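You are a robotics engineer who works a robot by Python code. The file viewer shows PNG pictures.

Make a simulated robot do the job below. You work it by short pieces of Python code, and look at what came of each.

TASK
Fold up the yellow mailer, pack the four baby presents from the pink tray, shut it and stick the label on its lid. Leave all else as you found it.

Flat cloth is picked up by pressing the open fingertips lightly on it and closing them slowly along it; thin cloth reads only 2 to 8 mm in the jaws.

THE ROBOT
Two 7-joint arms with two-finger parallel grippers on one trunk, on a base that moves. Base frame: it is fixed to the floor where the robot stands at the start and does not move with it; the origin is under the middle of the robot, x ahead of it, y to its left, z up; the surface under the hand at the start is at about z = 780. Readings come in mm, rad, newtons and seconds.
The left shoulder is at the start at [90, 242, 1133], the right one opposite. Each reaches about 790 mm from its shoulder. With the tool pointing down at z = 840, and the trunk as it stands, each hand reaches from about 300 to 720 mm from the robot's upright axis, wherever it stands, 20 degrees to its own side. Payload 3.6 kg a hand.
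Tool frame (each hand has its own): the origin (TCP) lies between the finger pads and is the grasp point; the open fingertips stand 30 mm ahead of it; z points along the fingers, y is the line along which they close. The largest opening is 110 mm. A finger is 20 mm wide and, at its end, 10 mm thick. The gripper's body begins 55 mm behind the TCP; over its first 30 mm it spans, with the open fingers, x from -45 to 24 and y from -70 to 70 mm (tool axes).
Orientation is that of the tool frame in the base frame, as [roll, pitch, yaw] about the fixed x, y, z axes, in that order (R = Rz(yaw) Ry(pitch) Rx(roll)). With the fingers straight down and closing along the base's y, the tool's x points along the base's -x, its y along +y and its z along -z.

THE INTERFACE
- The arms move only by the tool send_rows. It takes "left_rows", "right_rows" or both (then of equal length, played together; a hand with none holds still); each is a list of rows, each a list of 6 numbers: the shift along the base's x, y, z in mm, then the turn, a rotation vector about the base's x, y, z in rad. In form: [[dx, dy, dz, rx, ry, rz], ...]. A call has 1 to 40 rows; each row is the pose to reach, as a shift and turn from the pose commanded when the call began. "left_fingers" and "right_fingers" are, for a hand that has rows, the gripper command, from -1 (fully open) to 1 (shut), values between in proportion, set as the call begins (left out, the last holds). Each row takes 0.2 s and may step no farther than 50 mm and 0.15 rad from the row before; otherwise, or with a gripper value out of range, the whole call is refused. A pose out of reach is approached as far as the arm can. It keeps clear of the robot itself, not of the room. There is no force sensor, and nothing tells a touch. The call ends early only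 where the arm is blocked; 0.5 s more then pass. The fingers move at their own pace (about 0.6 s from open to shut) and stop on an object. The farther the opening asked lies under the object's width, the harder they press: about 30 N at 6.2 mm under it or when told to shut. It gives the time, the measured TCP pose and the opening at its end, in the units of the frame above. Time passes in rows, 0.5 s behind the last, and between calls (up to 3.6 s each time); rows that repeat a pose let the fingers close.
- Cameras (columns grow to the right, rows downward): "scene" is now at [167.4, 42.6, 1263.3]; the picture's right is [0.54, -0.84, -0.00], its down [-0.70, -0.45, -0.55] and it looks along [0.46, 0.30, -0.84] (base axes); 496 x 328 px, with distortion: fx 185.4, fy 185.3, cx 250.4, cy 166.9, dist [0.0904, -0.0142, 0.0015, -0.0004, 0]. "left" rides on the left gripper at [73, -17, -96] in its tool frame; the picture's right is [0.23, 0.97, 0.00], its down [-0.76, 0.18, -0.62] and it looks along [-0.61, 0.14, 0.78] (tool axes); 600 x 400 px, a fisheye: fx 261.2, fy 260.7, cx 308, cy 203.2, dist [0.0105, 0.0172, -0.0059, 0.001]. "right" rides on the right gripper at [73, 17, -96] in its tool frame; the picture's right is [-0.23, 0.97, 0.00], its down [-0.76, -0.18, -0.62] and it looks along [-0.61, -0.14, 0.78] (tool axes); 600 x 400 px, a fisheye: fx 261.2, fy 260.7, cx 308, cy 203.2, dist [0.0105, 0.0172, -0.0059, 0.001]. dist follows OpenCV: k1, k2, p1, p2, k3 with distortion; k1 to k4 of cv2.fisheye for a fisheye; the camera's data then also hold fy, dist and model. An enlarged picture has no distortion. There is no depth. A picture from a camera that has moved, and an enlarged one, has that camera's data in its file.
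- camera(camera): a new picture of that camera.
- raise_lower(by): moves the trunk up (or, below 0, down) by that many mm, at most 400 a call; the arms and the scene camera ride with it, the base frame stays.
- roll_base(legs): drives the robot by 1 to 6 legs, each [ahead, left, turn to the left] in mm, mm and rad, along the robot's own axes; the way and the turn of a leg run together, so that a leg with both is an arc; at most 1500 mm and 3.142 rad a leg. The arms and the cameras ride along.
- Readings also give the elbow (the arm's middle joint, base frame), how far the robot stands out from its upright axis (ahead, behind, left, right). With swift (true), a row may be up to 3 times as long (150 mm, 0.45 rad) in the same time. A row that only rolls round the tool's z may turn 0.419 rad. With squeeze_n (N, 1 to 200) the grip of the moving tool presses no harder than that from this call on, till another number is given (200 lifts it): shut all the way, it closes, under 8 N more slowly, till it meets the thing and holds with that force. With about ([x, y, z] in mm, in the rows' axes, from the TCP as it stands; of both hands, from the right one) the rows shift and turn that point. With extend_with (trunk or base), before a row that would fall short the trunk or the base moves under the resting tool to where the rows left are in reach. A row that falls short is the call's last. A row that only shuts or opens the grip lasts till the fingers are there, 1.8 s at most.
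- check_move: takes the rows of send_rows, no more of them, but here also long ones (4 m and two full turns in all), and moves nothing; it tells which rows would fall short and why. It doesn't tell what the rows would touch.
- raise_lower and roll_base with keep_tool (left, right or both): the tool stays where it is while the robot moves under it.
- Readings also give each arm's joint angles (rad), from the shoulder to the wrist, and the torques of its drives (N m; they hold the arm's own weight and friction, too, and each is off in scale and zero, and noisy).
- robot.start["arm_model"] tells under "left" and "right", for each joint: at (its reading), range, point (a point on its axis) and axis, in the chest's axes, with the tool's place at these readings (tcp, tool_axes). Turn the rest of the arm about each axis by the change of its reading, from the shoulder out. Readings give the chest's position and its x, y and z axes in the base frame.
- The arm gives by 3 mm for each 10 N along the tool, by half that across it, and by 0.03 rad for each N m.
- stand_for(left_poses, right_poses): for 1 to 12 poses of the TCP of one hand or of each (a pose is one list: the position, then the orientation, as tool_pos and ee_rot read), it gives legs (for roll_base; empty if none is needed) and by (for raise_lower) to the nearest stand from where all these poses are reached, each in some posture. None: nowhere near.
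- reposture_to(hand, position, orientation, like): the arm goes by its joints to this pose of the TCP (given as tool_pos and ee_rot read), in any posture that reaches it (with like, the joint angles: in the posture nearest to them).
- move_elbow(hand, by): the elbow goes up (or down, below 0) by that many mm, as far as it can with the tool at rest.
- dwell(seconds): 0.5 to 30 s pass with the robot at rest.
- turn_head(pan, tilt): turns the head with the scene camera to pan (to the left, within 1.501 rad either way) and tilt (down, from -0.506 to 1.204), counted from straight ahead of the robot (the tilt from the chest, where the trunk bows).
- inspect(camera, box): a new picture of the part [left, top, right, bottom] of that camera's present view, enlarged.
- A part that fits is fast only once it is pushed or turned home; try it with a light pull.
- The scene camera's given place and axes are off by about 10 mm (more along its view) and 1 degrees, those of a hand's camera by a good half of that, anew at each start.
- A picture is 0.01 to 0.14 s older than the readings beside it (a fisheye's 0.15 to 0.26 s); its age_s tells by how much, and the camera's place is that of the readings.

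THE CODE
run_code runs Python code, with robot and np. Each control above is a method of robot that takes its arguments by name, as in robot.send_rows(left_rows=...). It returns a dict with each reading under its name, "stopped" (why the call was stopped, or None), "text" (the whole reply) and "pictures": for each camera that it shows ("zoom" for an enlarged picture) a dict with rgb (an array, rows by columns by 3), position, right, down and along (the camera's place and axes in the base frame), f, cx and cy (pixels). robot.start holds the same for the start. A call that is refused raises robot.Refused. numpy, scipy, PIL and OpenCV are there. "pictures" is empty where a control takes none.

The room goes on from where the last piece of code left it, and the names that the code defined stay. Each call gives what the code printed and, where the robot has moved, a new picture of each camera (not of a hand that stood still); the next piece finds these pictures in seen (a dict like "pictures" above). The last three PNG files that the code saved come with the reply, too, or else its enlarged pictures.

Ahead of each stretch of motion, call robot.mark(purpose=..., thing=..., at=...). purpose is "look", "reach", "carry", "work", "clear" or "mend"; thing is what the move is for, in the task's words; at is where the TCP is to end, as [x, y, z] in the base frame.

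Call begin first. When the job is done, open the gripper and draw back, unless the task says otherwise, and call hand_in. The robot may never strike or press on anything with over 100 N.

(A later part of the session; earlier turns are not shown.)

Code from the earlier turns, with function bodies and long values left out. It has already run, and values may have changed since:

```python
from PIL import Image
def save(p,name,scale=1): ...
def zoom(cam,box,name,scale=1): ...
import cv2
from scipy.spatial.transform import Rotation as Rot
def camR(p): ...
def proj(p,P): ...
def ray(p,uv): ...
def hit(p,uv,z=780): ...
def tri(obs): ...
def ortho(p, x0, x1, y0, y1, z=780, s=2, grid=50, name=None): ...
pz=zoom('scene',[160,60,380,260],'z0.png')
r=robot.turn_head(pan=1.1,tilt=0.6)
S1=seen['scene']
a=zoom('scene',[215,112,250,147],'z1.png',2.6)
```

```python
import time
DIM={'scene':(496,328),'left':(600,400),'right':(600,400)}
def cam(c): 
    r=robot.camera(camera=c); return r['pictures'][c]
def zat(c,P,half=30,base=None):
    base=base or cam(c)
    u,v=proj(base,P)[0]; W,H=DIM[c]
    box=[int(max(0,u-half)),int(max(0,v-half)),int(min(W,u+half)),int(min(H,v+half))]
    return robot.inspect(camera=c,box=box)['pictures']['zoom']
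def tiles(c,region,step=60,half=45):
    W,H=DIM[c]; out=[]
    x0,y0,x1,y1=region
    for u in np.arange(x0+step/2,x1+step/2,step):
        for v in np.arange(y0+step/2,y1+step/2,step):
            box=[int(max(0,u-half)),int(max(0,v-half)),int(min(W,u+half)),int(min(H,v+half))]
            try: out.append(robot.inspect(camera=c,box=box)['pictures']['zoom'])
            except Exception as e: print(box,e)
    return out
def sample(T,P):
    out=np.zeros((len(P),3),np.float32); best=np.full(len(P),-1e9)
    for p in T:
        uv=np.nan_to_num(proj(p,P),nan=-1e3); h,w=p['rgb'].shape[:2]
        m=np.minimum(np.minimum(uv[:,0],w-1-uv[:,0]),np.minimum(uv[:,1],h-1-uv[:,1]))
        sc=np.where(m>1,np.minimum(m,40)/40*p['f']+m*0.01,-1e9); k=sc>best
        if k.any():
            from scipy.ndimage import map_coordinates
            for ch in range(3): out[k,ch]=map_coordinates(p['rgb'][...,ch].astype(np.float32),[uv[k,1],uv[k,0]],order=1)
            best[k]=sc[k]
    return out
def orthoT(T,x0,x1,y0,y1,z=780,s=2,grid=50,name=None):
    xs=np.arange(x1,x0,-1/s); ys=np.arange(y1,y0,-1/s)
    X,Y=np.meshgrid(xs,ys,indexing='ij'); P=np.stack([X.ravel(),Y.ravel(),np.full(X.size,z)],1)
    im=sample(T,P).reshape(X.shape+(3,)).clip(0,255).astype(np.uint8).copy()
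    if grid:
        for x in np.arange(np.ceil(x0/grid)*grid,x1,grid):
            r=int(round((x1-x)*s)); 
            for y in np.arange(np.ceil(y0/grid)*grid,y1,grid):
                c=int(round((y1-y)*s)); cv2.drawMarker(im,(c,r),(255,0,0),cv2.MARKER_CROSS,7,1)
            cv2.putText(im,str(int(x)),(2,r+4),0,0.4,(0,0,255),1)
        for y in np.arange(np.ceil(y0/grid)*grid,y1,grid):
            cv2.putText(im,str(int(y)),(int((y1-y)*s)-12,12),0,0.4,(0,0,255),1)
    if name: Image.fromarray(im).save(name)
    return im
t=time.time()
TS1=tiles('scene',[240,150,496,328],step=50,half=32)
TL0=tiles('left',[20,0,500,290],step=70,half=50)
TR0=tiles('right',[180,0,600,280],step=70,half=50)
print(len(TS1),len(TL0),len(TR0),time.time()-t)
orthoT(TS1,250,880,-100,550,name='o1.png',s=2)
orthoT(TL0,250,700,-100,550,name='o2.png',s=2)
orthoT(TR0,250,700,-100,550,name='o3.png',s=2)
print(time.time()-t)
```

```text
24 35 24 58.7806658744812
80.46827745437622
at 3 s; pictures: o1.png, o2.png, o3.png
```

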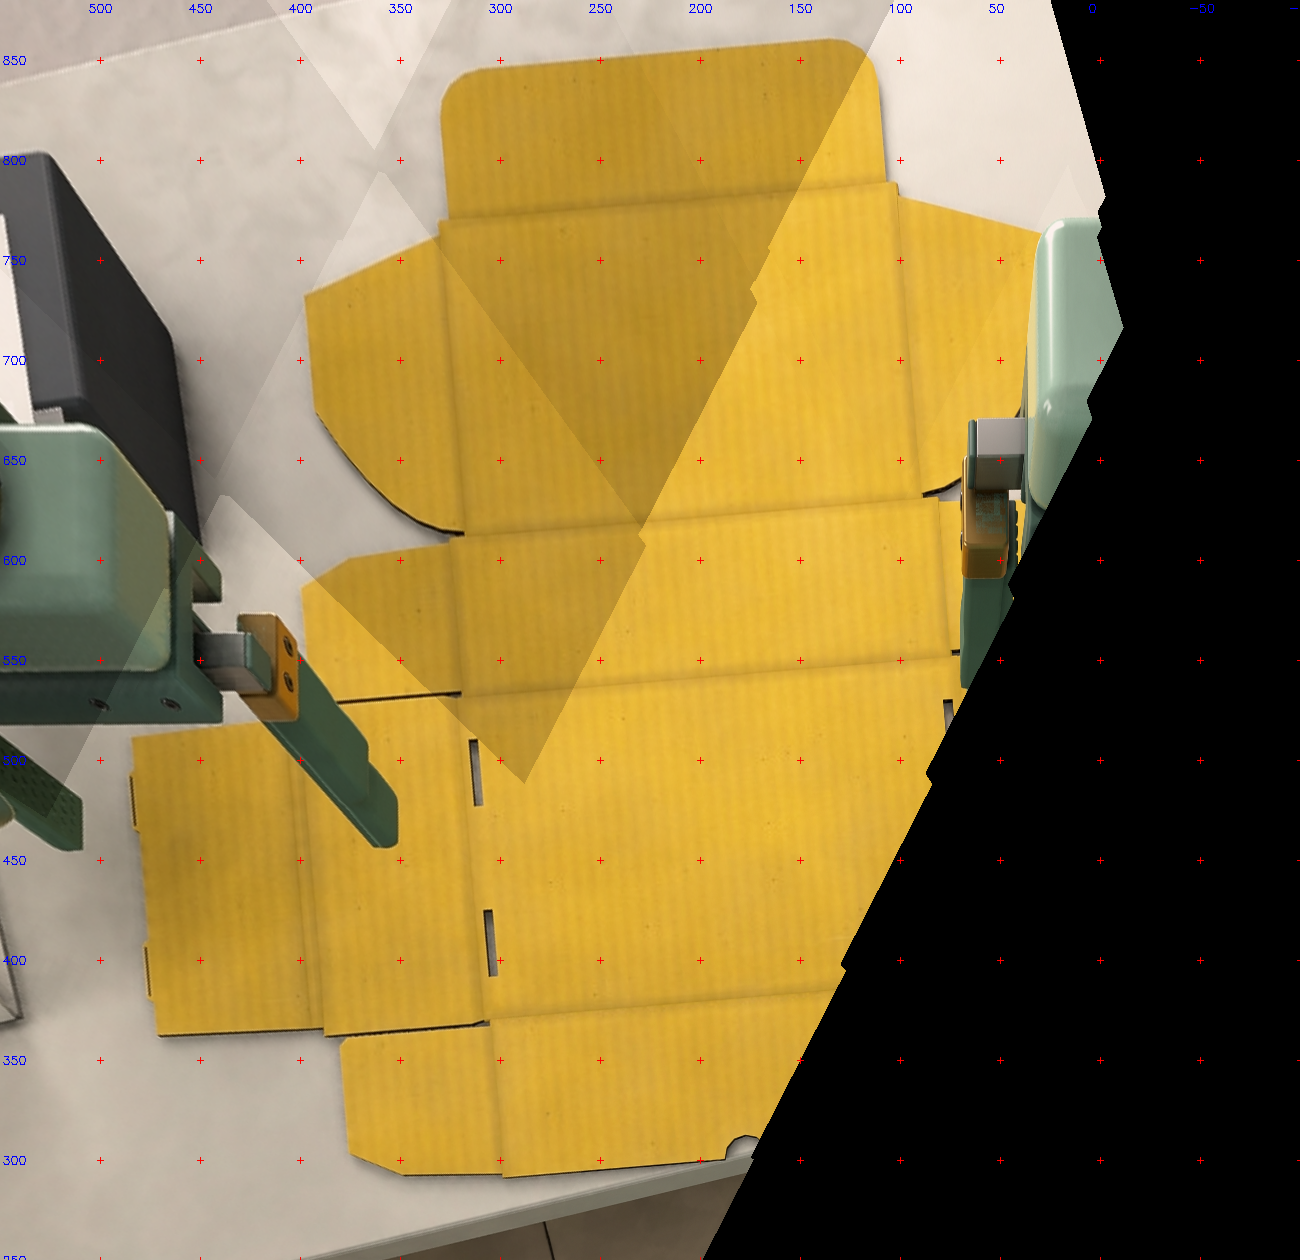

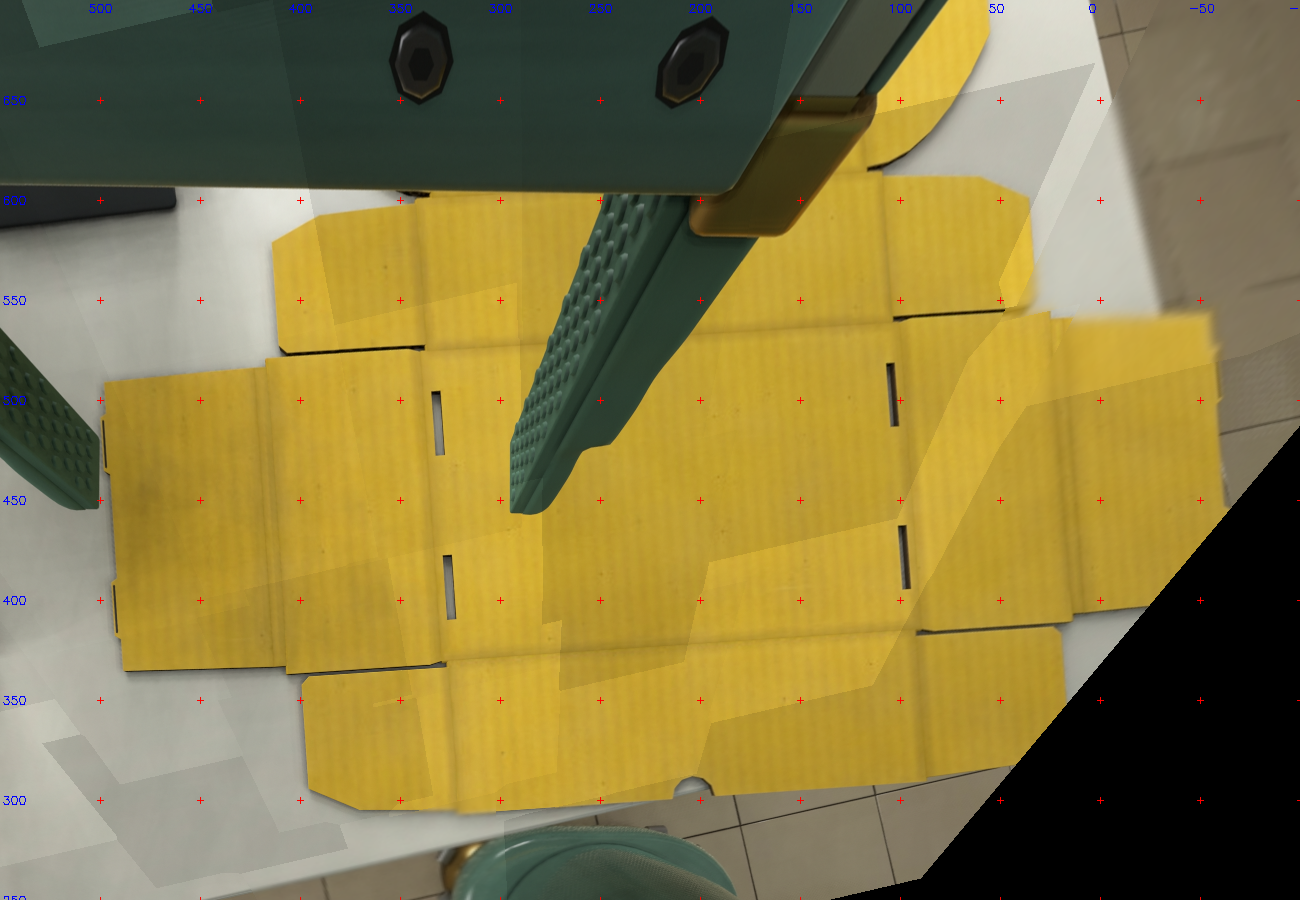

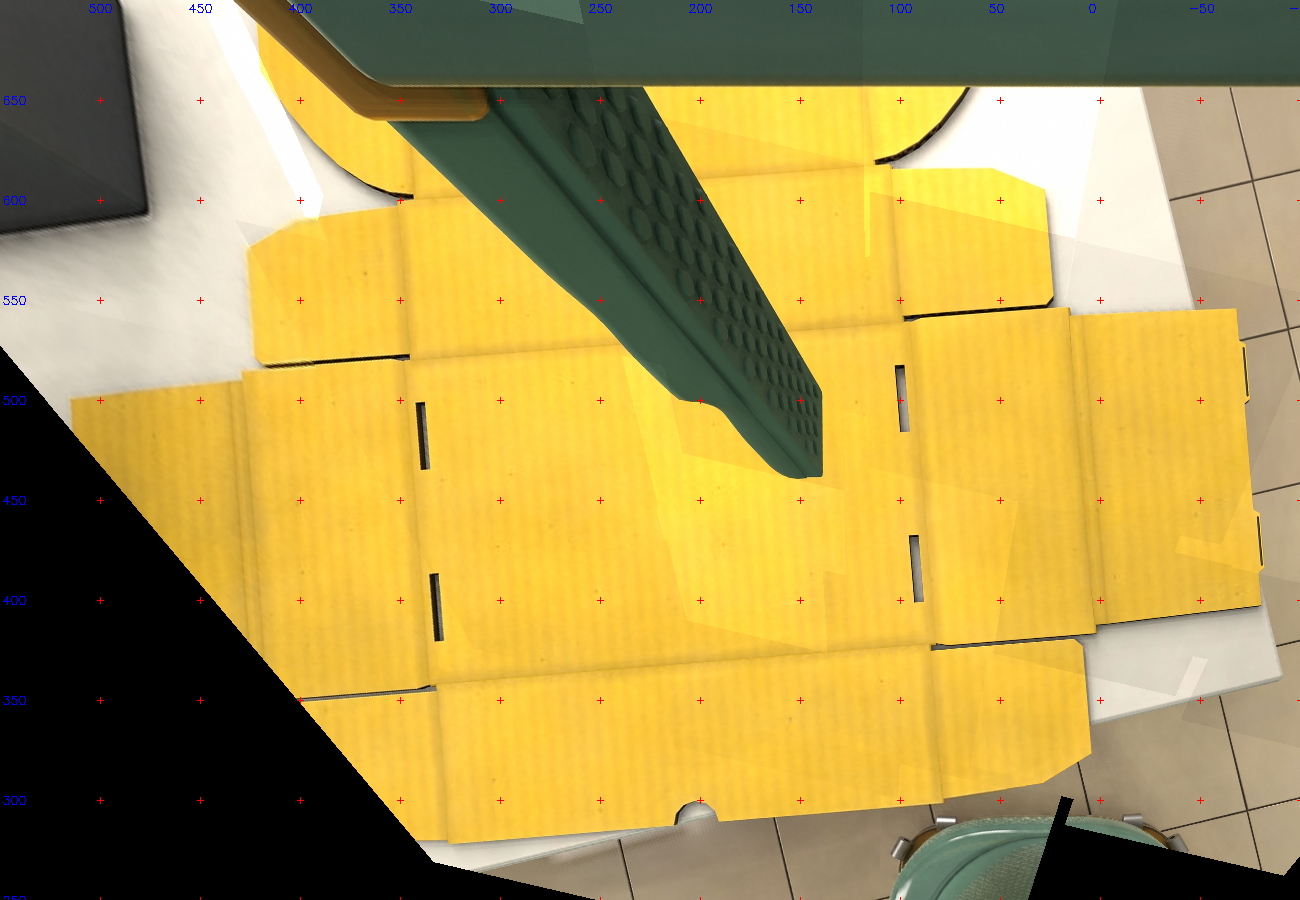

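```python
a=zoom('right',[395,105,495,205],'z1.png',1.5)
b=zoom('left',[150,120,250,220],'z2.png',1.5)
c=zoom('scene',[280,195,330,245],'z3.png',2.4)
```

```text
at 3 s; pictures: z1.png, z2.png, z3.png
```

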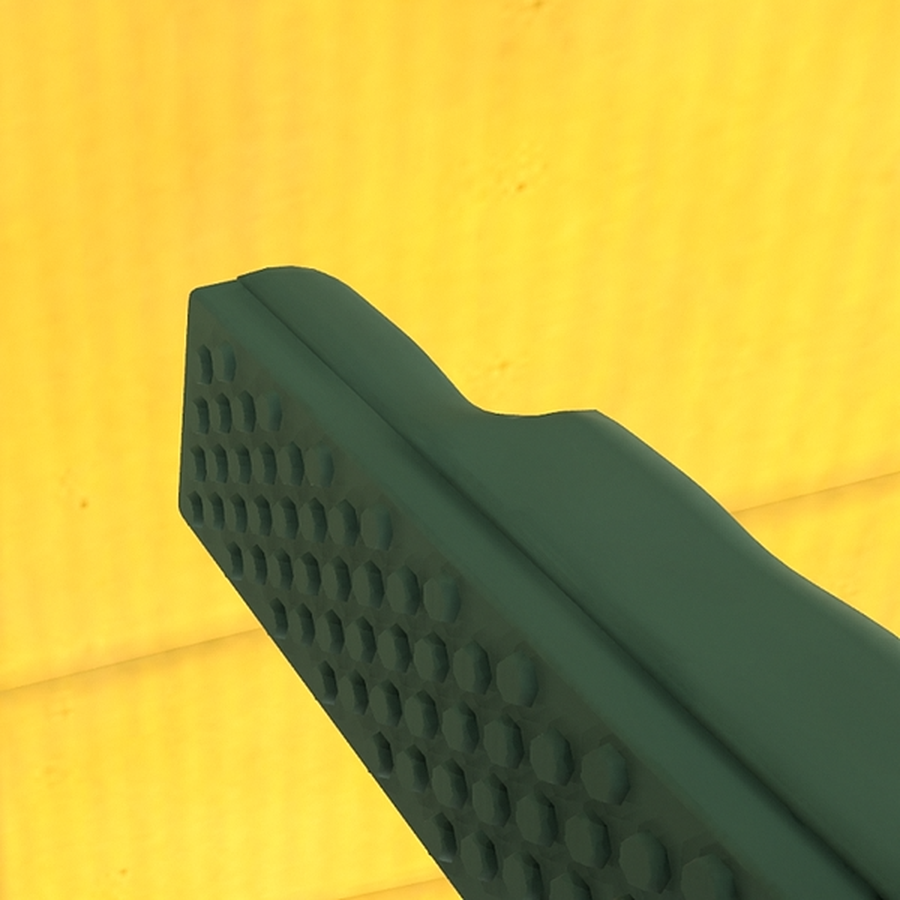

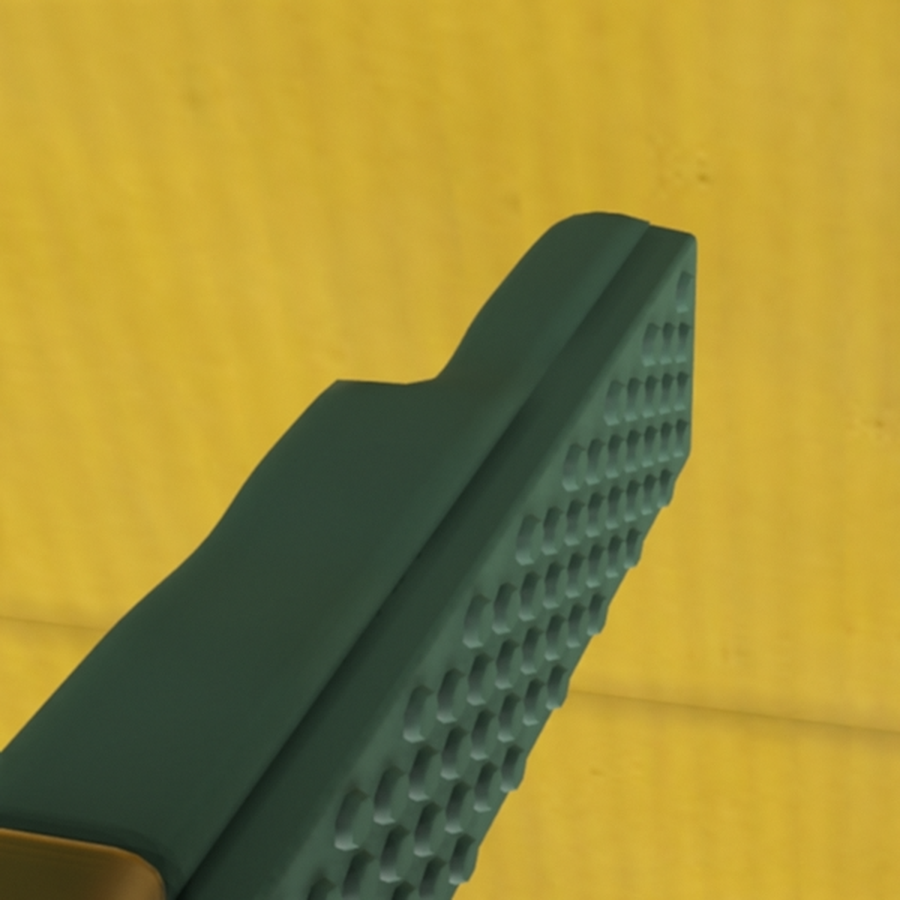

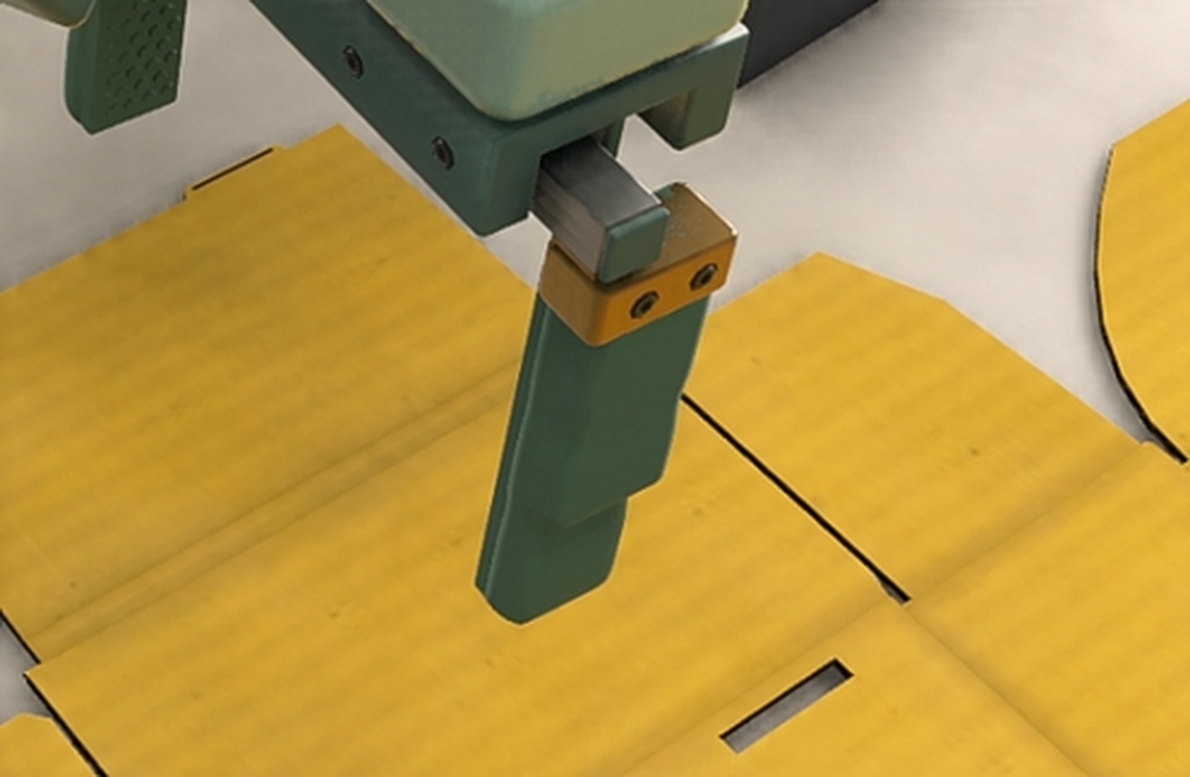

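```python
fa,fb,fc=a,b,c
fd=zoom('right',[170,145,270,245],'z1.png',1.5)
fe=zoom('left',[370,160,470,260],'z2.png',1.5)
```

```text
at 3 s; pictures: z1.png, z2.png
```

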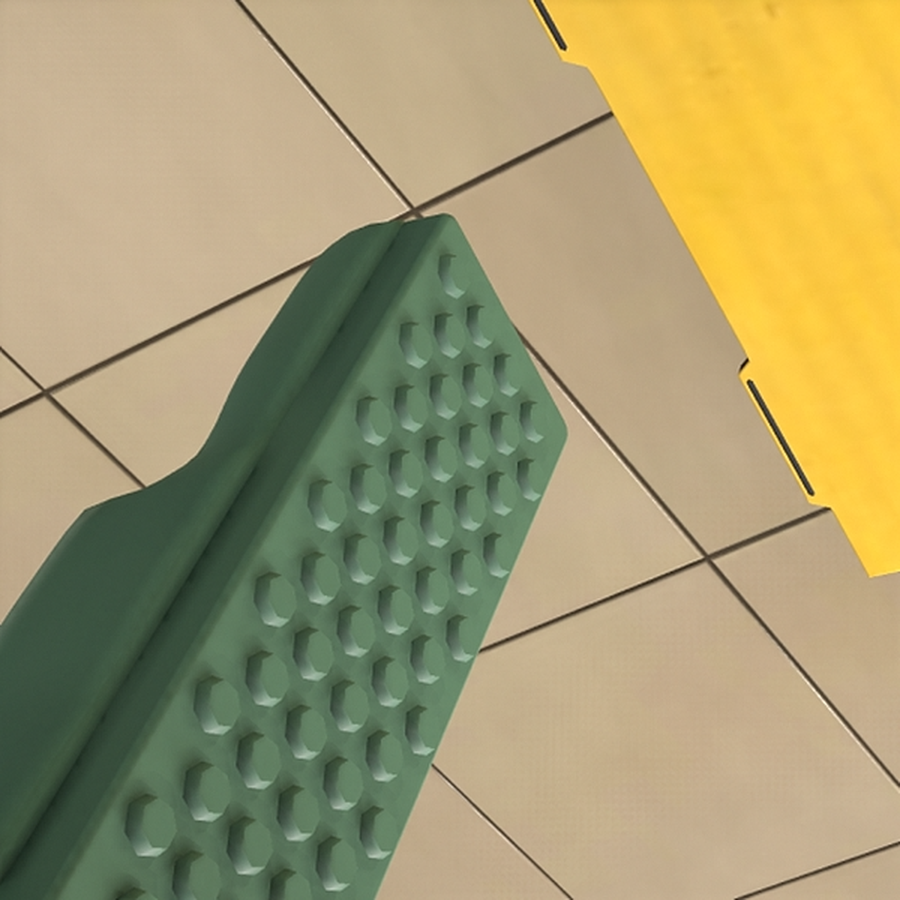

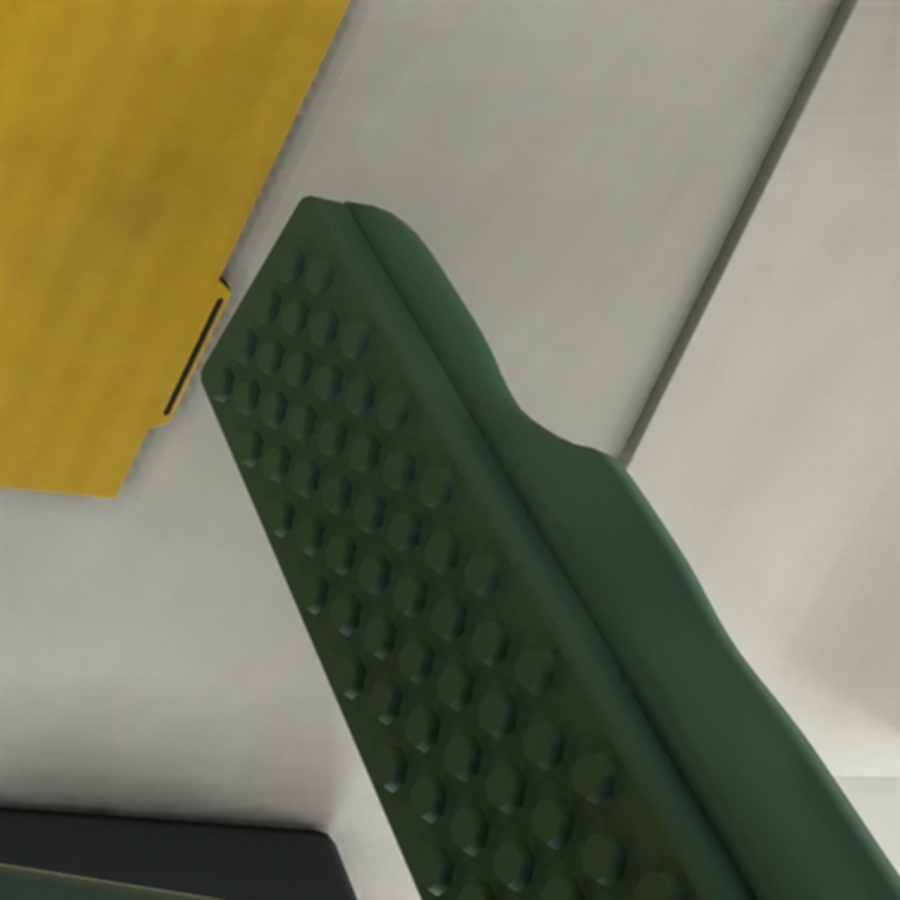

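```python
from scipy.optimize import least_squares
def RPY(e): return Rot.from_euler('xyz',e).as_matrix()
ST=robot.dwell if False else None
stL=(np.array([394.6,370.3,926.3]),RPY([3.14,-0.002,-3.141])); stR=(np.array([411.7,22.6,953.1]),RPY([-3.142,-0.002,-3.141]))
OBS=[]  # (cam, pos, R, dir_cam, key or xyz, weight)
def add(c,p,uv,key,w=1): OBS.append((c,np.array(p['position'],float),camR(p),camR(p)@ray(p,uv)[0],key,w))
def addO(c,p,cr,key,x1,y1=550,s=2,z=780,w=1):
    P=np.array([x1-cr[1]/s,y1-cr[0]/s,z]); d=P-p['position']; d/=np.linalg.norm(d)
    OBS.append((c,np.array(p['position'],float),camR(p),camR(p)@d,key,w))
def tp(st,v): return st[0]+st[1]@np.array(v,float)
def px(u,v,s): return ((u+.5)/s-.5,(v+.5)/s-.5)
add('right',fa,px(191,288,1.5),tp(stR,[10,55,30])); add('right',fa,px(178,513,1.5),tp(stR,[-10,55,30]))
add('right',fd,px(451,211,1.5),tp(stR,[10,-55,30])); add('right',fd,px(569,434,1.5),tp(stR,[-10,-55,30]))
add('left',fb,px(697,235,1.5),tp(stL,[10,-54.85,30])); add('left',fb,px(691,456,1.5),tp(stL,[-10,-54.85,30]))
add('left',fe,px(305,193,1.5),tp(stL,[10,54.85,30])); add('left',fe,px(200,377,1.5),tp(stL,[-10,54.85,30]))
add('scene',fc,px(92,135,2.4),tp(stL,[10,54.85,30])); add('scene',fc,px(178,100,2.4),tp(stL,[-10,54.85,30]))
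add('scene',fc,px(474,586,2.4),tp(stL,[10,-54.85,30]))
FS=dict(sLB=(476,772.5),sLF=(491,943),iLB=(132,738),iLF=(159,1035),oLF=(325,1036),fLF=(503,1177),eBL1=(302,589),eBL2=(350,559),eFL1=(350,1153),eFL2=(403,1175))
FL=dict(sLB=(438,423),sLF=(449.5,587),sRB=(892.5,394.5),sRF=(904.5,557.5),iLB=(105,382),iLF=(125,671),oLF=(287,673),fLF=(458,814),eBL1=(272,243),eBL2=(318,216),eFL1=(309,788),eFL2=(359,810),oRB=(1050,311),oRF=(1072,621),eBR2=(980,177),eBR1=(1029,198),fRF=(926,780))
FR=dict(sLB=(423,436),sLF=(436,607),sRB=(902,398.5),sRF=(916,568.5),iLB=(71,399),fLF=(449,843),eBL1=(247,249),eBL2=(297,220),oRB=(1070,308),oRF=(1096,633),eBR2=(994,168),eBR1=(1045,189),fRF=(943,802))
for k,v in FS.items(): addO('scene',TS1[0],v,k,880)
for k,v in FL.items(): addO('left',TL0[0],v,k,700)
for k,v in FR.items(): addO('right',TR0[0],v,k,700)
# scene at first head pose (ortho s=1.6, x1=850)
F0=dict(sLB=(364,577),sLF=(376,714),sRF=(760,682),iLB=(86,549),iLF=(107,789),fLF=(388,905),eBL1=(224,429),eBL2=(264,406),oRF=(905,735),fRF=(782,870))
for k,v in F0.items(): addO('scene',pz,v,k,850,s=1.6,w=0.5)
CAL={c:np.zeros(6) for c in DIM}
def solve(verbose=True,planar=lambda k:not k.startswith('_')):
    keys=sorted({o[4] for o in OBS if isinstance(o[4],str)}); idx={k:i for i,k in enumerate(keys)}
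    X0=np.zeros((len(keys),3))
    for o in OBS:
        if isinstance(o[4],str):
            d=o[3]@o[2]; X0[idx[o[4]]]=o[1]+d*(782-o[1][2])/d[2] if d[2]<-0.1 else o[1]+d*300
    cs=list(DIM)
    def f(x):
        res=[]; X=x[19:].reshape(-1,3)
        Rc={c:Rot.from_rotvec(x[6*i+3:6*i+6]).as_matrix() for i,c in enumerate(cs)}
        for c,pos,R,d,k,w in OBS:
            i=cs.index(c); P=X[idx[k]] if isinstance(k,str) else k
            q=Rc[c].T@(R@(P-pos)-x[6*i:6*i+3]); n=np.linalg.norm(q)
            res+=list(w*(q-d*n)/(0.3+0.001*n))
        for i,c in enumerate(cs):
            res+=list(x[6*i:6*i+3]/(8 if c=='scene' else 4))+list(x[6*i+3:6*i+6]/(0.015 if c=='scene' else 0.008))
        res+=[(X[idx[k],2]-x[18])/0.4 for k in keys if planar(k)]
        res.append((x[18]-783)/5)
        return np.array(res)
    s=least_squares(f,np.r_[np.zeros(18),783,X0.ravel()],x_scale='jac')
    for i,c in enumerate(cs): CAL[c]=s.x[6*i:6*i+6]
    PT={k:s.x[19:].reshape(-1,3)[i] for k,i in idx.items()}
    if verbose:
        cov=np.linalg.inv(s.jac.T@s.jac); sd=np.sqrt(np.diag(cov))
        for i,c in enumerate(cs): print(c,CAL[c].round(4),sd[6*i:6*i+6].round(4))
        print('z',s.x[18],sd[18],'rms',np.sqrt(np.mean(s.fun**2)))
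        r=np.linalg.norm(s.fun[:3*len(OBS)].reshape(-1,3),axis=1)
        print([(OBS[i][0],OBS[i][4] if isinstance(OBS[i][4],str) else 'tip',round(r[i],1)) for i in np.argsort(-r)[:8]])
    return PT,s.x[18]
np.set_printoptions(suppress=True,linewidth=160)
PT,ZB=solve()
for k,v in PT.items(): print(k,v.round(1))
```

```text
scene [-6.8373 -5.1436 17.5963 -0.0033  0.0049  0.008 ] [2.1419 2.2665 1.1024 0.0039 0.0037 0.0018]
left [-5.7123 -0.9276 -6.3336 -0.0009 -0.003  -0.0095] [0.4265 0.5239 0.5616 0.0029 0.0021 0.0016]
right [-3.0039  3.3882  9.7391 -0.0035 -0.0072  0.003 ] [0.4159 0.4931 0.5488 0.003  0.0022 0.0015]
z 781.0255028408445 0.9175465977490477 rms 0.38743053461387733
[('scene', 'tip', np.float64(1.3)), ('left', 'tip', np.float64(0.9)), ('right', 'tip', np.float64(0.9)), ('left', 'tip', np.float64(0.9)), ('right', 'tip', np.float64(0.7)), ('right', 'iLB', np.float64(0.7)), ('left', 'tip', np.float64(0.7)), ('left', 'iLB', np.float64(0.6))]
eBL1 [579.6 407.8 781. ]
eBL2 [594.  384.3 780.9]
eBR1 [608.   19.8 781.1]
eBR2 [618.6  44.8 781. ]
eFL1 [303.  387.4 781. ]
eFL2 [291.9 361.9 781. ]
fLF [290.3 311.8 781. ]
fRF [308.7  71.8 781. ]
iLB [507.3 491.8 781.1]
iLF [361.6 480.6 781. ]
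oLF [361.  398.9 781. ]
oRB [550.    8.2 781. ]
oRF [390.7  -3.5 781. ]
sLB [488.7 323.2 781.1]
sLF [405.4 316.9 781.1]
sRB [505.8  90.4 781.1]
sRF [422.6  84.  781.1]
at 3 s; pictures: none, as the robot has not moved
```

```python
def fix(p,c):
    if p.get('fixed'): return p
    q=dict(p); R=camR(p); x=CAL[c]; q['position']=p['position']+R.T@x[:3]
    R2=Rot.from_rotvec(x[3:]).as_matrix().T@R; q['right'],q['down'],q['along']=R2; q['fixed']=True; return q
C0=np.mean([PT[k] for k in ['sLB','sLF','sRB','sRF']],0)
dv=(PT['sLB']+PT['sLF']-PT['sRB']-PT['sRF']); TH0=np.arctan2(-dv[0],dv[1]); print(C0,np.degrees(TH0))
def Rz(a): return Rot.from_rotvec([0,0,a]).as_matrix()
for k,v in PT.items(): print(k,(Rz(TH0).T@(v-C0)).round(1))
def orthoB(T,C,th,u0,u1,v0,v1,z=0,s=2,grid=20,name=None):
    xs=np.arange(u1,u0,-1/s); ys=np.arange(v1,v0,-1/s)
    X,Y=np.meshgrid(xs,ys,indexing='ij'); P=np.stack([X.ravel(),Y.ravel(),np.full(X.size,z)],1)@Rz(th).T+C
    im=sample(T,P).reshape(X.shape+(3,)).clip(0,255).astype(np.uint8).copy()
    if grid:
        for x in np.arange(np.ceil(u0/grid)*grid,u1,grid):
            r=int(round((u1-x)*s)); 
            for y in np.arange(np.ceil(v0/grid)*grid,v1,grid):
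                c=int(round((v1-y)*s)); cv2.drawMarker(im,(c,r),(255,0,0),cv2.MARKER_CROSS,5,1)
            cv2.putText(im,str(int(x)),(2,r+4),0,0.4,(0,0,255),1)
        for y in np.arange(np.ceil(v0/grid)*grid,v1,grid):
            cv2.putText(im,str(int(y)),(int((v1-y)*s)-12,12),0,0.35,(0,0,255),1)
    if name: Image.fromarray(im).save(name)
    return im
TS1f=[fix(p,'scene') for p in TS1]
orthoB(TS1f,C0,TH0,-170,110,0,310,s=4,name='o1.png')
orthoB(TS1f,C0,TH0,120,410,-140,210,s=3.5,name='o2.png')
im=ortho(fix(S1,'scene'),0,1100,-200,1500,z=779,s=0.8,grid=100,name='o3.png')
```

```text
[455.62578142 203.59504793 781.08535254] 4.22094852363585
eBL1 [138.7 194.5  -0.1]
eBL2 [151.3 170.   -0.2]
eBR1 [ 138.5 -194.5   -0. ]
eBR2 [ 150.8 -170.3   -0.1]
eFL1 [-138.7  194.5   -0.1]
eFL2 [-151.6  169.9   -0.1]
fLF [-156.9  120.1   -0.1]
fRF [-156.2 -120.6   -0.1]
iLB [ 72.8 283.6   0. ]
iLF [-73.4 283.2  -0.1]
oLF [-80.  201.8  -0.1]
oRB [  79.7 -201.8   -0.1]
oRF [ -80.  -201.7   -0.1]
sLB [ 41.8 116.8  -0. ]
sLF [-41.8 116.7   0. ]
sRB [  41.7 -116.6   -0. ]
sRF [ -41.7 -116.8    0. ]
at 3 s; pictures: o1.png, o2.png, o3.png
```

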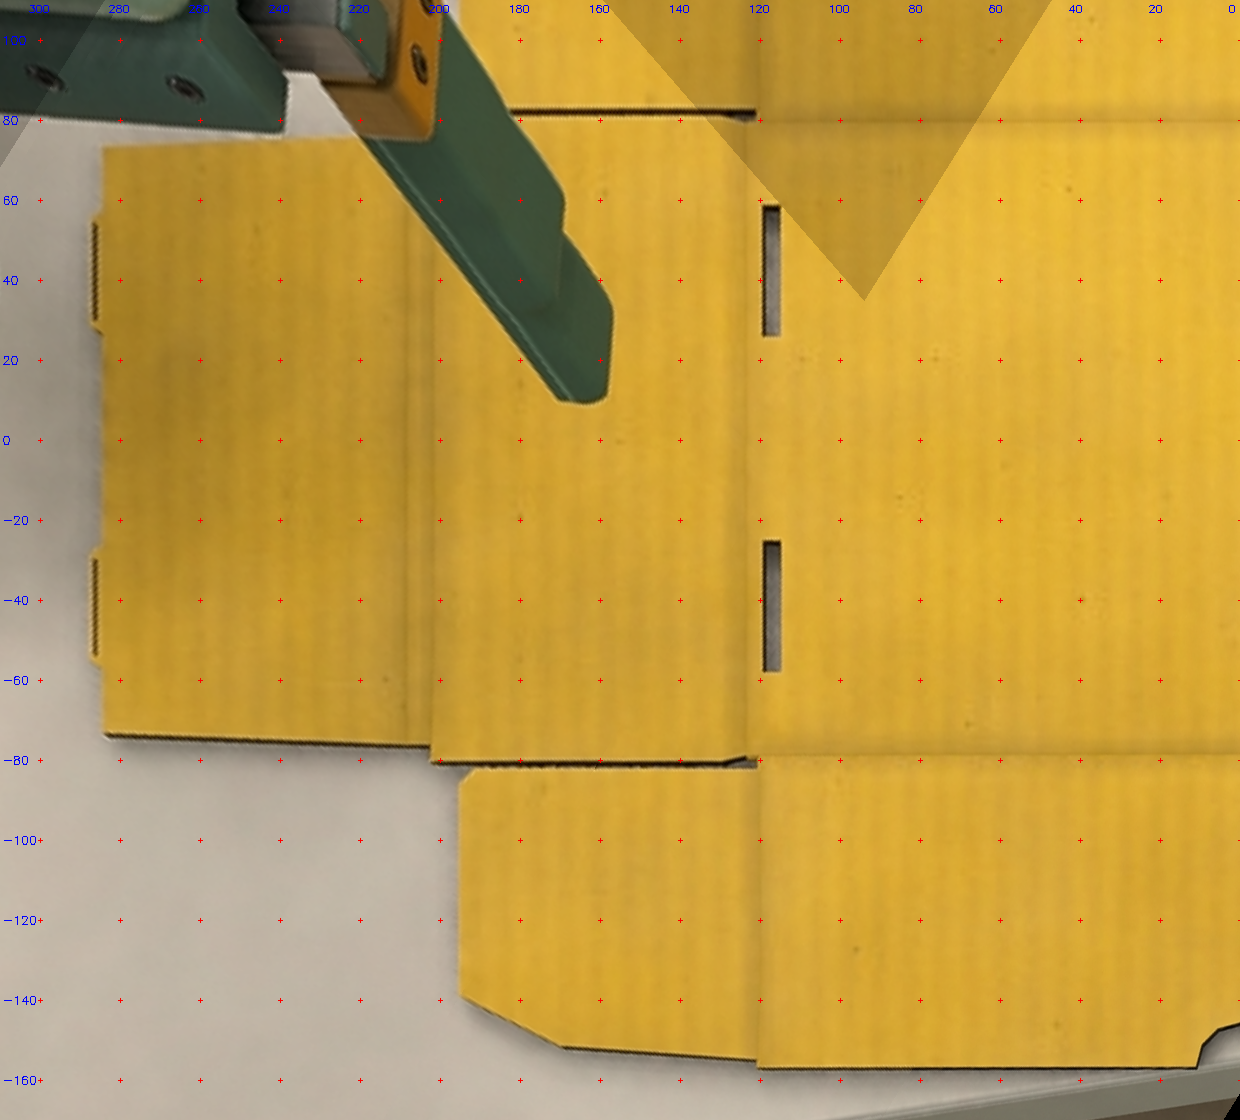

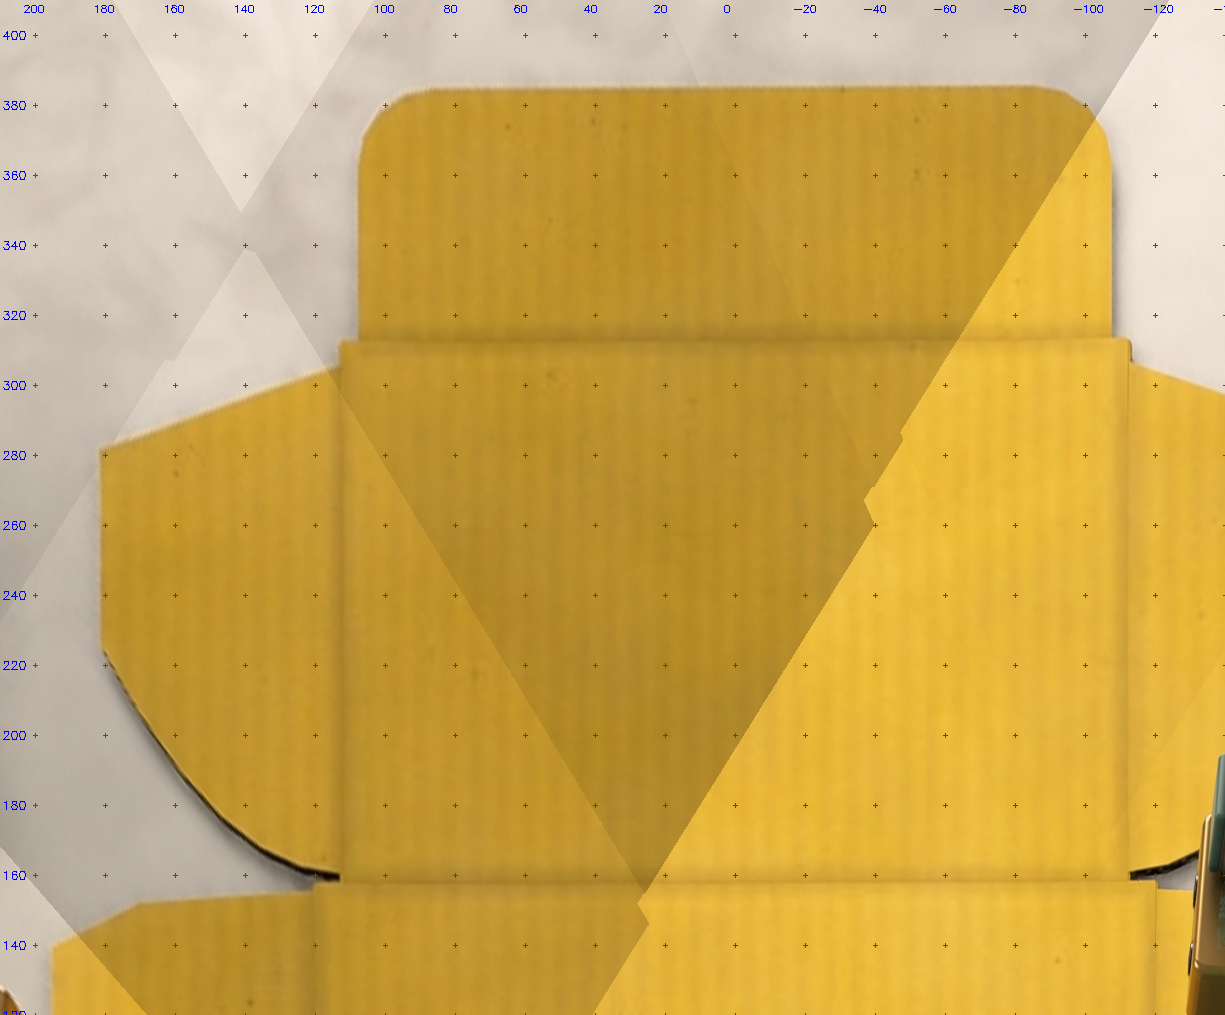

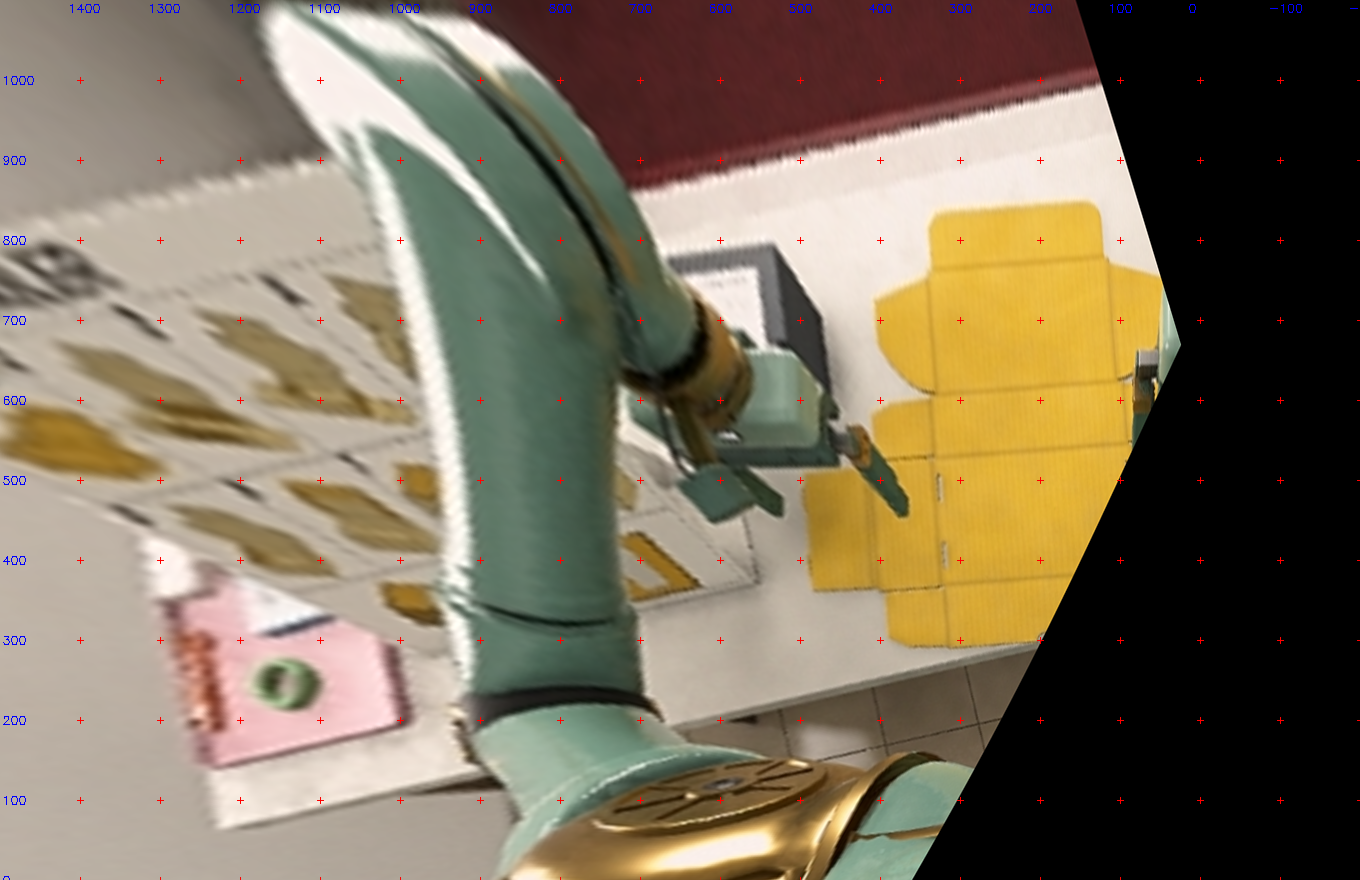

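```python
from scipy.spatial.transform import Slerp
D=np.radians
def Rx(a): return Rot.from_rotvec([a,0,0]).as_matrix()
def Ry(a): return Rot.from_rotvec([0,a,0]).as_matrix()
RD=np.diag([-1.,1,-1])
LAST=dict(r)
LAST=None
CMD={'left':(np.array([394.7,370.3,926.2]),RD@Rz(-0.0)),'right':(np.array([411.7,22.6,953.2]),RD.copy())}
def meas(r,h): return (np.array(r[h+'_tool_pos'],float),RPY(r[h+'_ee_rot']))
BOX=[C0.copy(),TH0]
def B(p): return BOX[0]+Rz(BOX[1])@np.array(p,float)
def toB(P): return (np.array(P,float)-BOX[0])@Rz(BOX[1])
def pose(pb,Rb,off=(0,0,0)):
    R=Rz(BOX[1])@Rb; return (B(pb)-R@np.array(off,float),R)
def ang(Ra,Rb): return np.linalg.norm(Rot.from_matrix(Rb@Ra.T).as_rotvec())
def lerp(a,b,t):
    rv=Rot.from_matrix(b[1]@a[1].T).as_rotvec(); return (a[0]+(b[0]-a[0])*t,Rot.from_rotvec(rv*t).as_matrix()@a[1])
def seg(a,b,mm=40,rad=0.13,n=None):
    n=n or max(1,int(np.ceil(max(np.linalg.norm(b[0]-a[0])/mm,ang(a[1],b[1])/rad))))
    return [lerp(a,b,(i+1)/n) for i in range(n)]
def path(a,keys,mm=40,rad=0.13,rnd=0.35):
    # smooth path through key poses (corners rounded), even steps
    K=[a]+list(keys); dense=[a]
    L=lambda p,q:max(np.linalg.norm(q[0]-p[0])/mm,ang(p[1],q[1])/rad)
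    cur=a
    for i in range(1,len(K)-1):
        d0=np.linalg.norm(K[i][0]-K[i-1][0]); d1=np.linalg.norm(K[i+1][0]-K[i][0]); rr=min(rnd*min(d0,d1),40)
        p=lerp(K[i],K[i-1],rr/max(d0,1e-6)); q=lerp(K[i],K[i+1],rr/max(d1,1e-6))
        dense+=seg(cur,p,n=20)
        dense+=[lerp(lerp(p,K[i],t),lerp(K[i],q,t),t) for t in np.linspace(0.1,1,10)]; cur=q
    dense+=seg(cur,K[-1],n=20)
    s=np.r_[0,np.cumsum([L(dense[i],dense[i+1]) for i in range(len(dense)-1)])]
    n=max(1,int(np.ceil(s[-1]))); out=[]
    for t in np.linspace(0,s[-1],n+1)[1:]:
        j=min(np.searchsorted(s,t,side='right')-1,len(dense)-2); out.append(lerp(dense[j],dense[j+1],(t-s[j])/max(s[j+1]-s[j],1e-9)))
    return out
def rows(h,ps,c=None):
    c=c or CMD[h]; return [list(map(float,np.r_[p[0]-c[0],Rot.from_matrix(p[1]@c[1].T).as_rotvec()])) for p in ps]
def W(w): return float(np.clip(1-2*w/110,-1,1))
def report(r,hs=('left','right')):
    for h in hs:
        m=meas(r,h); c=CMD[h]
        print(h,'tcpB',toB(m[0]).round(1),'errB',((m[0]-c[0])@Rz(BOX[1])).round(1),'rot',(Rot.from_matrix(m[1]@c[1].T).as_rotvec()@Rz(BOX[1])).round(3),'w',r[h+'_width'],'q',np.round(r[h+'_joint angles'],2),'elb',np.round(r[h+'_elbow']))
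def go(L=None,R=None,lw=None,rw=None,quiet=False,**kw):
    global LAST
    n=max(len(L or []),len(R or []))
    if lw is not None and not L: L=[CMD['left']]
    if rw is not None and not R: R=[CMD['right']]
    n=max(n,1)
    if L: L=list(L)+[L[-1]]*(n-len(L))
    if R: R=list(R)+[R[-1]]*(n-len(R))
    for i in range(0,n,40):
        a=dict(kw)
        if L: a['left_rows']=rows('left',L[i:i+40])
        if R: a['right_rows']=rows('right',R[i:i+40])
        if lw is not None: a['left_fingers']=W(lw)
        if rw is not None: a['right_fingers']=W(rw)
        r=robot.send_rows(**a); LAST=r
        bad=r['stopped'] or 'out of reach' in r['text'] or 'short' in r['text']
        if L: CMD['left']=L[i:i+40][-1]
        if R: CMD['right']=R[i:i+40][-1]
        if bad:
            print('!!',r['stopped'],r['text']); report(r); raise RuntimeError('stopped')
    if not quiet: report(r,[h for h,x in (('left',L),('right',R)) if x])
    return r
def chk(L=None,R=None):
    a={}
    n=max(len(L or []),len(R or []))
    if L: a['left_rows']=rows('left',list(L)+[L[-1]]*(n-len(L)))
    if R: a['right_rows']=rows('right',list(R)+[R[-1]]*(n-len(R)))
    r=robot.check_move(**a); print(r['text']); return r
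# front wall plan
th=D(20); Rp=Ry(-th)@RD; print(Rp[:,2])
def fw(phi,inter=3,ov=18,v=-100):
    ph=D(phi); E=np.array([-79-(78-inter)*np.cos(ph)-np.sin(ph),v,-1+(78-inter)*np.sin(ph)-np.cos(ph)])
    if phi<=70: K=E+ov*Rp[:,2]
    else: rr=78-inter-ov; K=np.array([-79-rr*np.cos(ph)-np.sin(ph),v,-1+rr*np.sin(ph)-np.cos(ph)])
    return pose(K,Rp,(-10,0,30))
hold=pose([-15,70,0],RD,(0,0,30))
chk(L=[pose([-15,70,30],RD,(0,0,30))]+[hold]*7,R=[pose([-175,-100,30],Rp,(-10,0,30)),fw(0,-8),fw(0),fw(30),fw(60),fw(90),fw(115)])
```

```text
[ 0.34202014  0.         -0.93969262]
right hand would fall short: row 1, 2, 3, 4 (row 1: the arm would meet the robot's body; short by 70.0 mm and 0.122 rad; another posture of the arm reaches the last pose; with extend_with the robot looks for a place from which the rows are in reach)
at 3 s; pictures: scene
```

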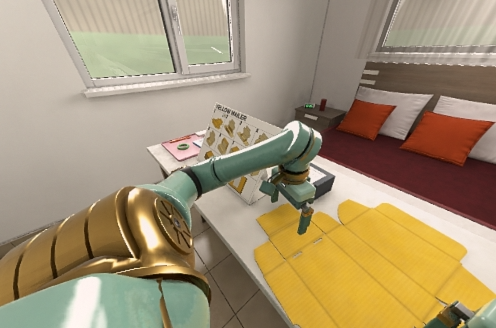

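```python
BASE=np.array([0.3,-0.9,-0.001])
def emu(ps,b,dz=0):
    # poses as they would stand relative to the robot if it stood at b
    if ps is None: return None
    Rr=Rz(BASE[2]-b[2]); return [(np.r_[BASE[:2],0]+Rr@(p[0]-np.r_[b[0],b[1],dz]),Rr@p[1]) for p in ps]
def chk2(L,R,b,dz=0):
    a={}; L=emu(L,b,dz); R=emu(R,b,dz); n=max(len(L or []),len(R or []))
    if L: a['left_rows']=rows('left',list(L)+[L[-1]]*(n-len(L)))
    if R: a['right_rows']=rows('right',list(R)+[R[-1]]*(n-len(R)))
    return robot.check_move(**a)['text']
Lf=[pose([-15,70,30],RD,(0,0,30))]+[hold]*7
Rf=[pose([-165,-100,30],Rp,(-10,0,30)),fw(0,-6),fw(0),fw(30),fw(60),fw(90),fw(115)]
for b in [(0,200,0.07),(-40,180,0.07),(-80,170,0.07),(-40,120,0.2),(-80,120,0.2),(0,140,0.22)]:
    print(b,chk2(Lf,Rf,b))
```

```text
(0, 200, 0.07) right hand would fall short: row 1, 2, 3, 4, 5 (row 1: the arm would meet the robot's body; short by 94.0 mm and 0.14 rad; another posture of the arm reaches the last pose; with extend_with the robot looks for a place from which the rows are in reach)
(-40, 180, 0.07) right hand would fall short: row 1 (row 1: joint 4 at its end (1 is at the shoulder); short by 13.0 mm and 0.017 rad; another posture of the arm reaches the last pose; with extend_with the robot looks for a place from which the rows are in reach)
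(-80, 170, 0.07) every row is in reach
(-40, 120, 0.2) every row is in reach
(-80, 120, 0.2) every row is in reach
(0, 140, 0.22) right hand would fall short: row 1, 2, 3, 4, 5 (row 1: the arm would meet the robot's body; short by 108.0 mm and 0.175 rad; another posture of the arm reaches the last pose; with extend_with the robot looks for a place from which the rows are in reach)
at 3 s; pictures: scene
```

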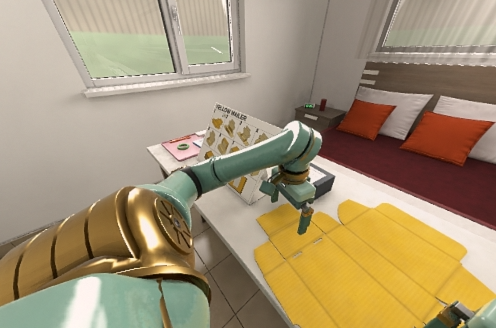

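```python
def wingpose(alpha,theta,w,r=68.5,u=245,phi=0,y=None):
    # right wing; contact point on the outer pad's tip edge at radius r
    a=D(alpha); p=np.array([u,-112.5-r*np.cos(a),-1+r*np.sin(a)]); Rb=Rx(D(theta))@RD
    Q=Ry(-D(phi)); h=np.array([79,0,-1]); return pose(h+Q@(p-h),Q@Rb,(0,-w/2,30))
print((Rx(D(40))@RD)[:,2], Ry(-D(90))@np.array([1,0,0]))
Rw=[wingpose(0,3,60,r=75),wingpose(15,25,60),wingpose(30,60,30,r=45),wingpose(20,70,2,r=45,phi=30),wingpose(5,85,2,r=45,phi=60),wingpose(-5,95,2,r=45,phi=90),wingpose(-5,95,2,r=45,phi=115)]
for b,dz in [((60,140,0.22),0),((80,140,0.22),0),((60,100,0.22),0),((60,140,0.35),0),((40,140,0.22),-60)]:
    print(b,dz,chk2([hold],Rw,b,dz))
print(chk2(Lf,Rf,(-50,140,0.18)))
def eul(p): return list(map(float,np.r_[p[0],Rot.from_matrix(p[1]).as_euler('xyz')]))
print(robot.stand_for(right_poses=[eul(p) for p in Rw],left_poses=[eul(hold)])['text'])
```

```text
[ 0.          0.64278761 -0.76604444] [0. 0. 1.]
(60, 140, 0.22) 0 right hand would fall short: row 3, 4, 5, 6, 7 (row 3: joint 7 at its end (1 is at the shoulder); short by 9.0 mm and 0.576 rad; another posture of the arm reaches the last pose; with extend_with the robot looks for a place from which the rows are in reach)
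(80, 140, 0.22) 0 right hand would fall short: row 3, 4, 5, 6, 7 (row 3: joint 7 at its end (1 is at the shoulder); short by 7.0 mm and 0.471 rad; another posture of the arm reaches the last pose; with extend_with the robot looks for a place from which the rows are in reach)
(60, 100, 0.22) 0 right hand would fall short: row 3, 4, 5, 6, 7 (row 3: joint 7 at its end (1 is at the shoulder); short by 7.0 mm and 0.489 rad; another posture of the arm reaches the last pose; with extend_with the robot looks for a place from which the rows are in reach)
(60, 140, 0.35) 0 right hand would fall short: row 3, 4, 5, 6, 7 (row 3: joint 7 at its end (1 is at the shoulder); short by 7.0 mm and 0.489 rad; another posture of the arm reaches the last pose; with extend_with the robot looks for a place from which the rows are in reach)
(40, 140, 0.22) -60 right hand would fall short: row 2, 3, 4, 5, 6, 7 (row 2: joint 7 at its end (1 is at the shoulder); short by 4.0 mm and 0.07 rad; another posture of the arm reaches the last pose; with extend_with the robot looks for a place from which the rows are in reach)
every row is in reach
solution.py:74: UserWarning: Gimbal lock detected. Setting third angle to zero since it is not possible to uniquely determine all angles.
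legs: [[75.0, 75.0, 0.0], [0.0, 0.0, 0.262]]
by: -100.0
at 3 s; pictures: scene
```

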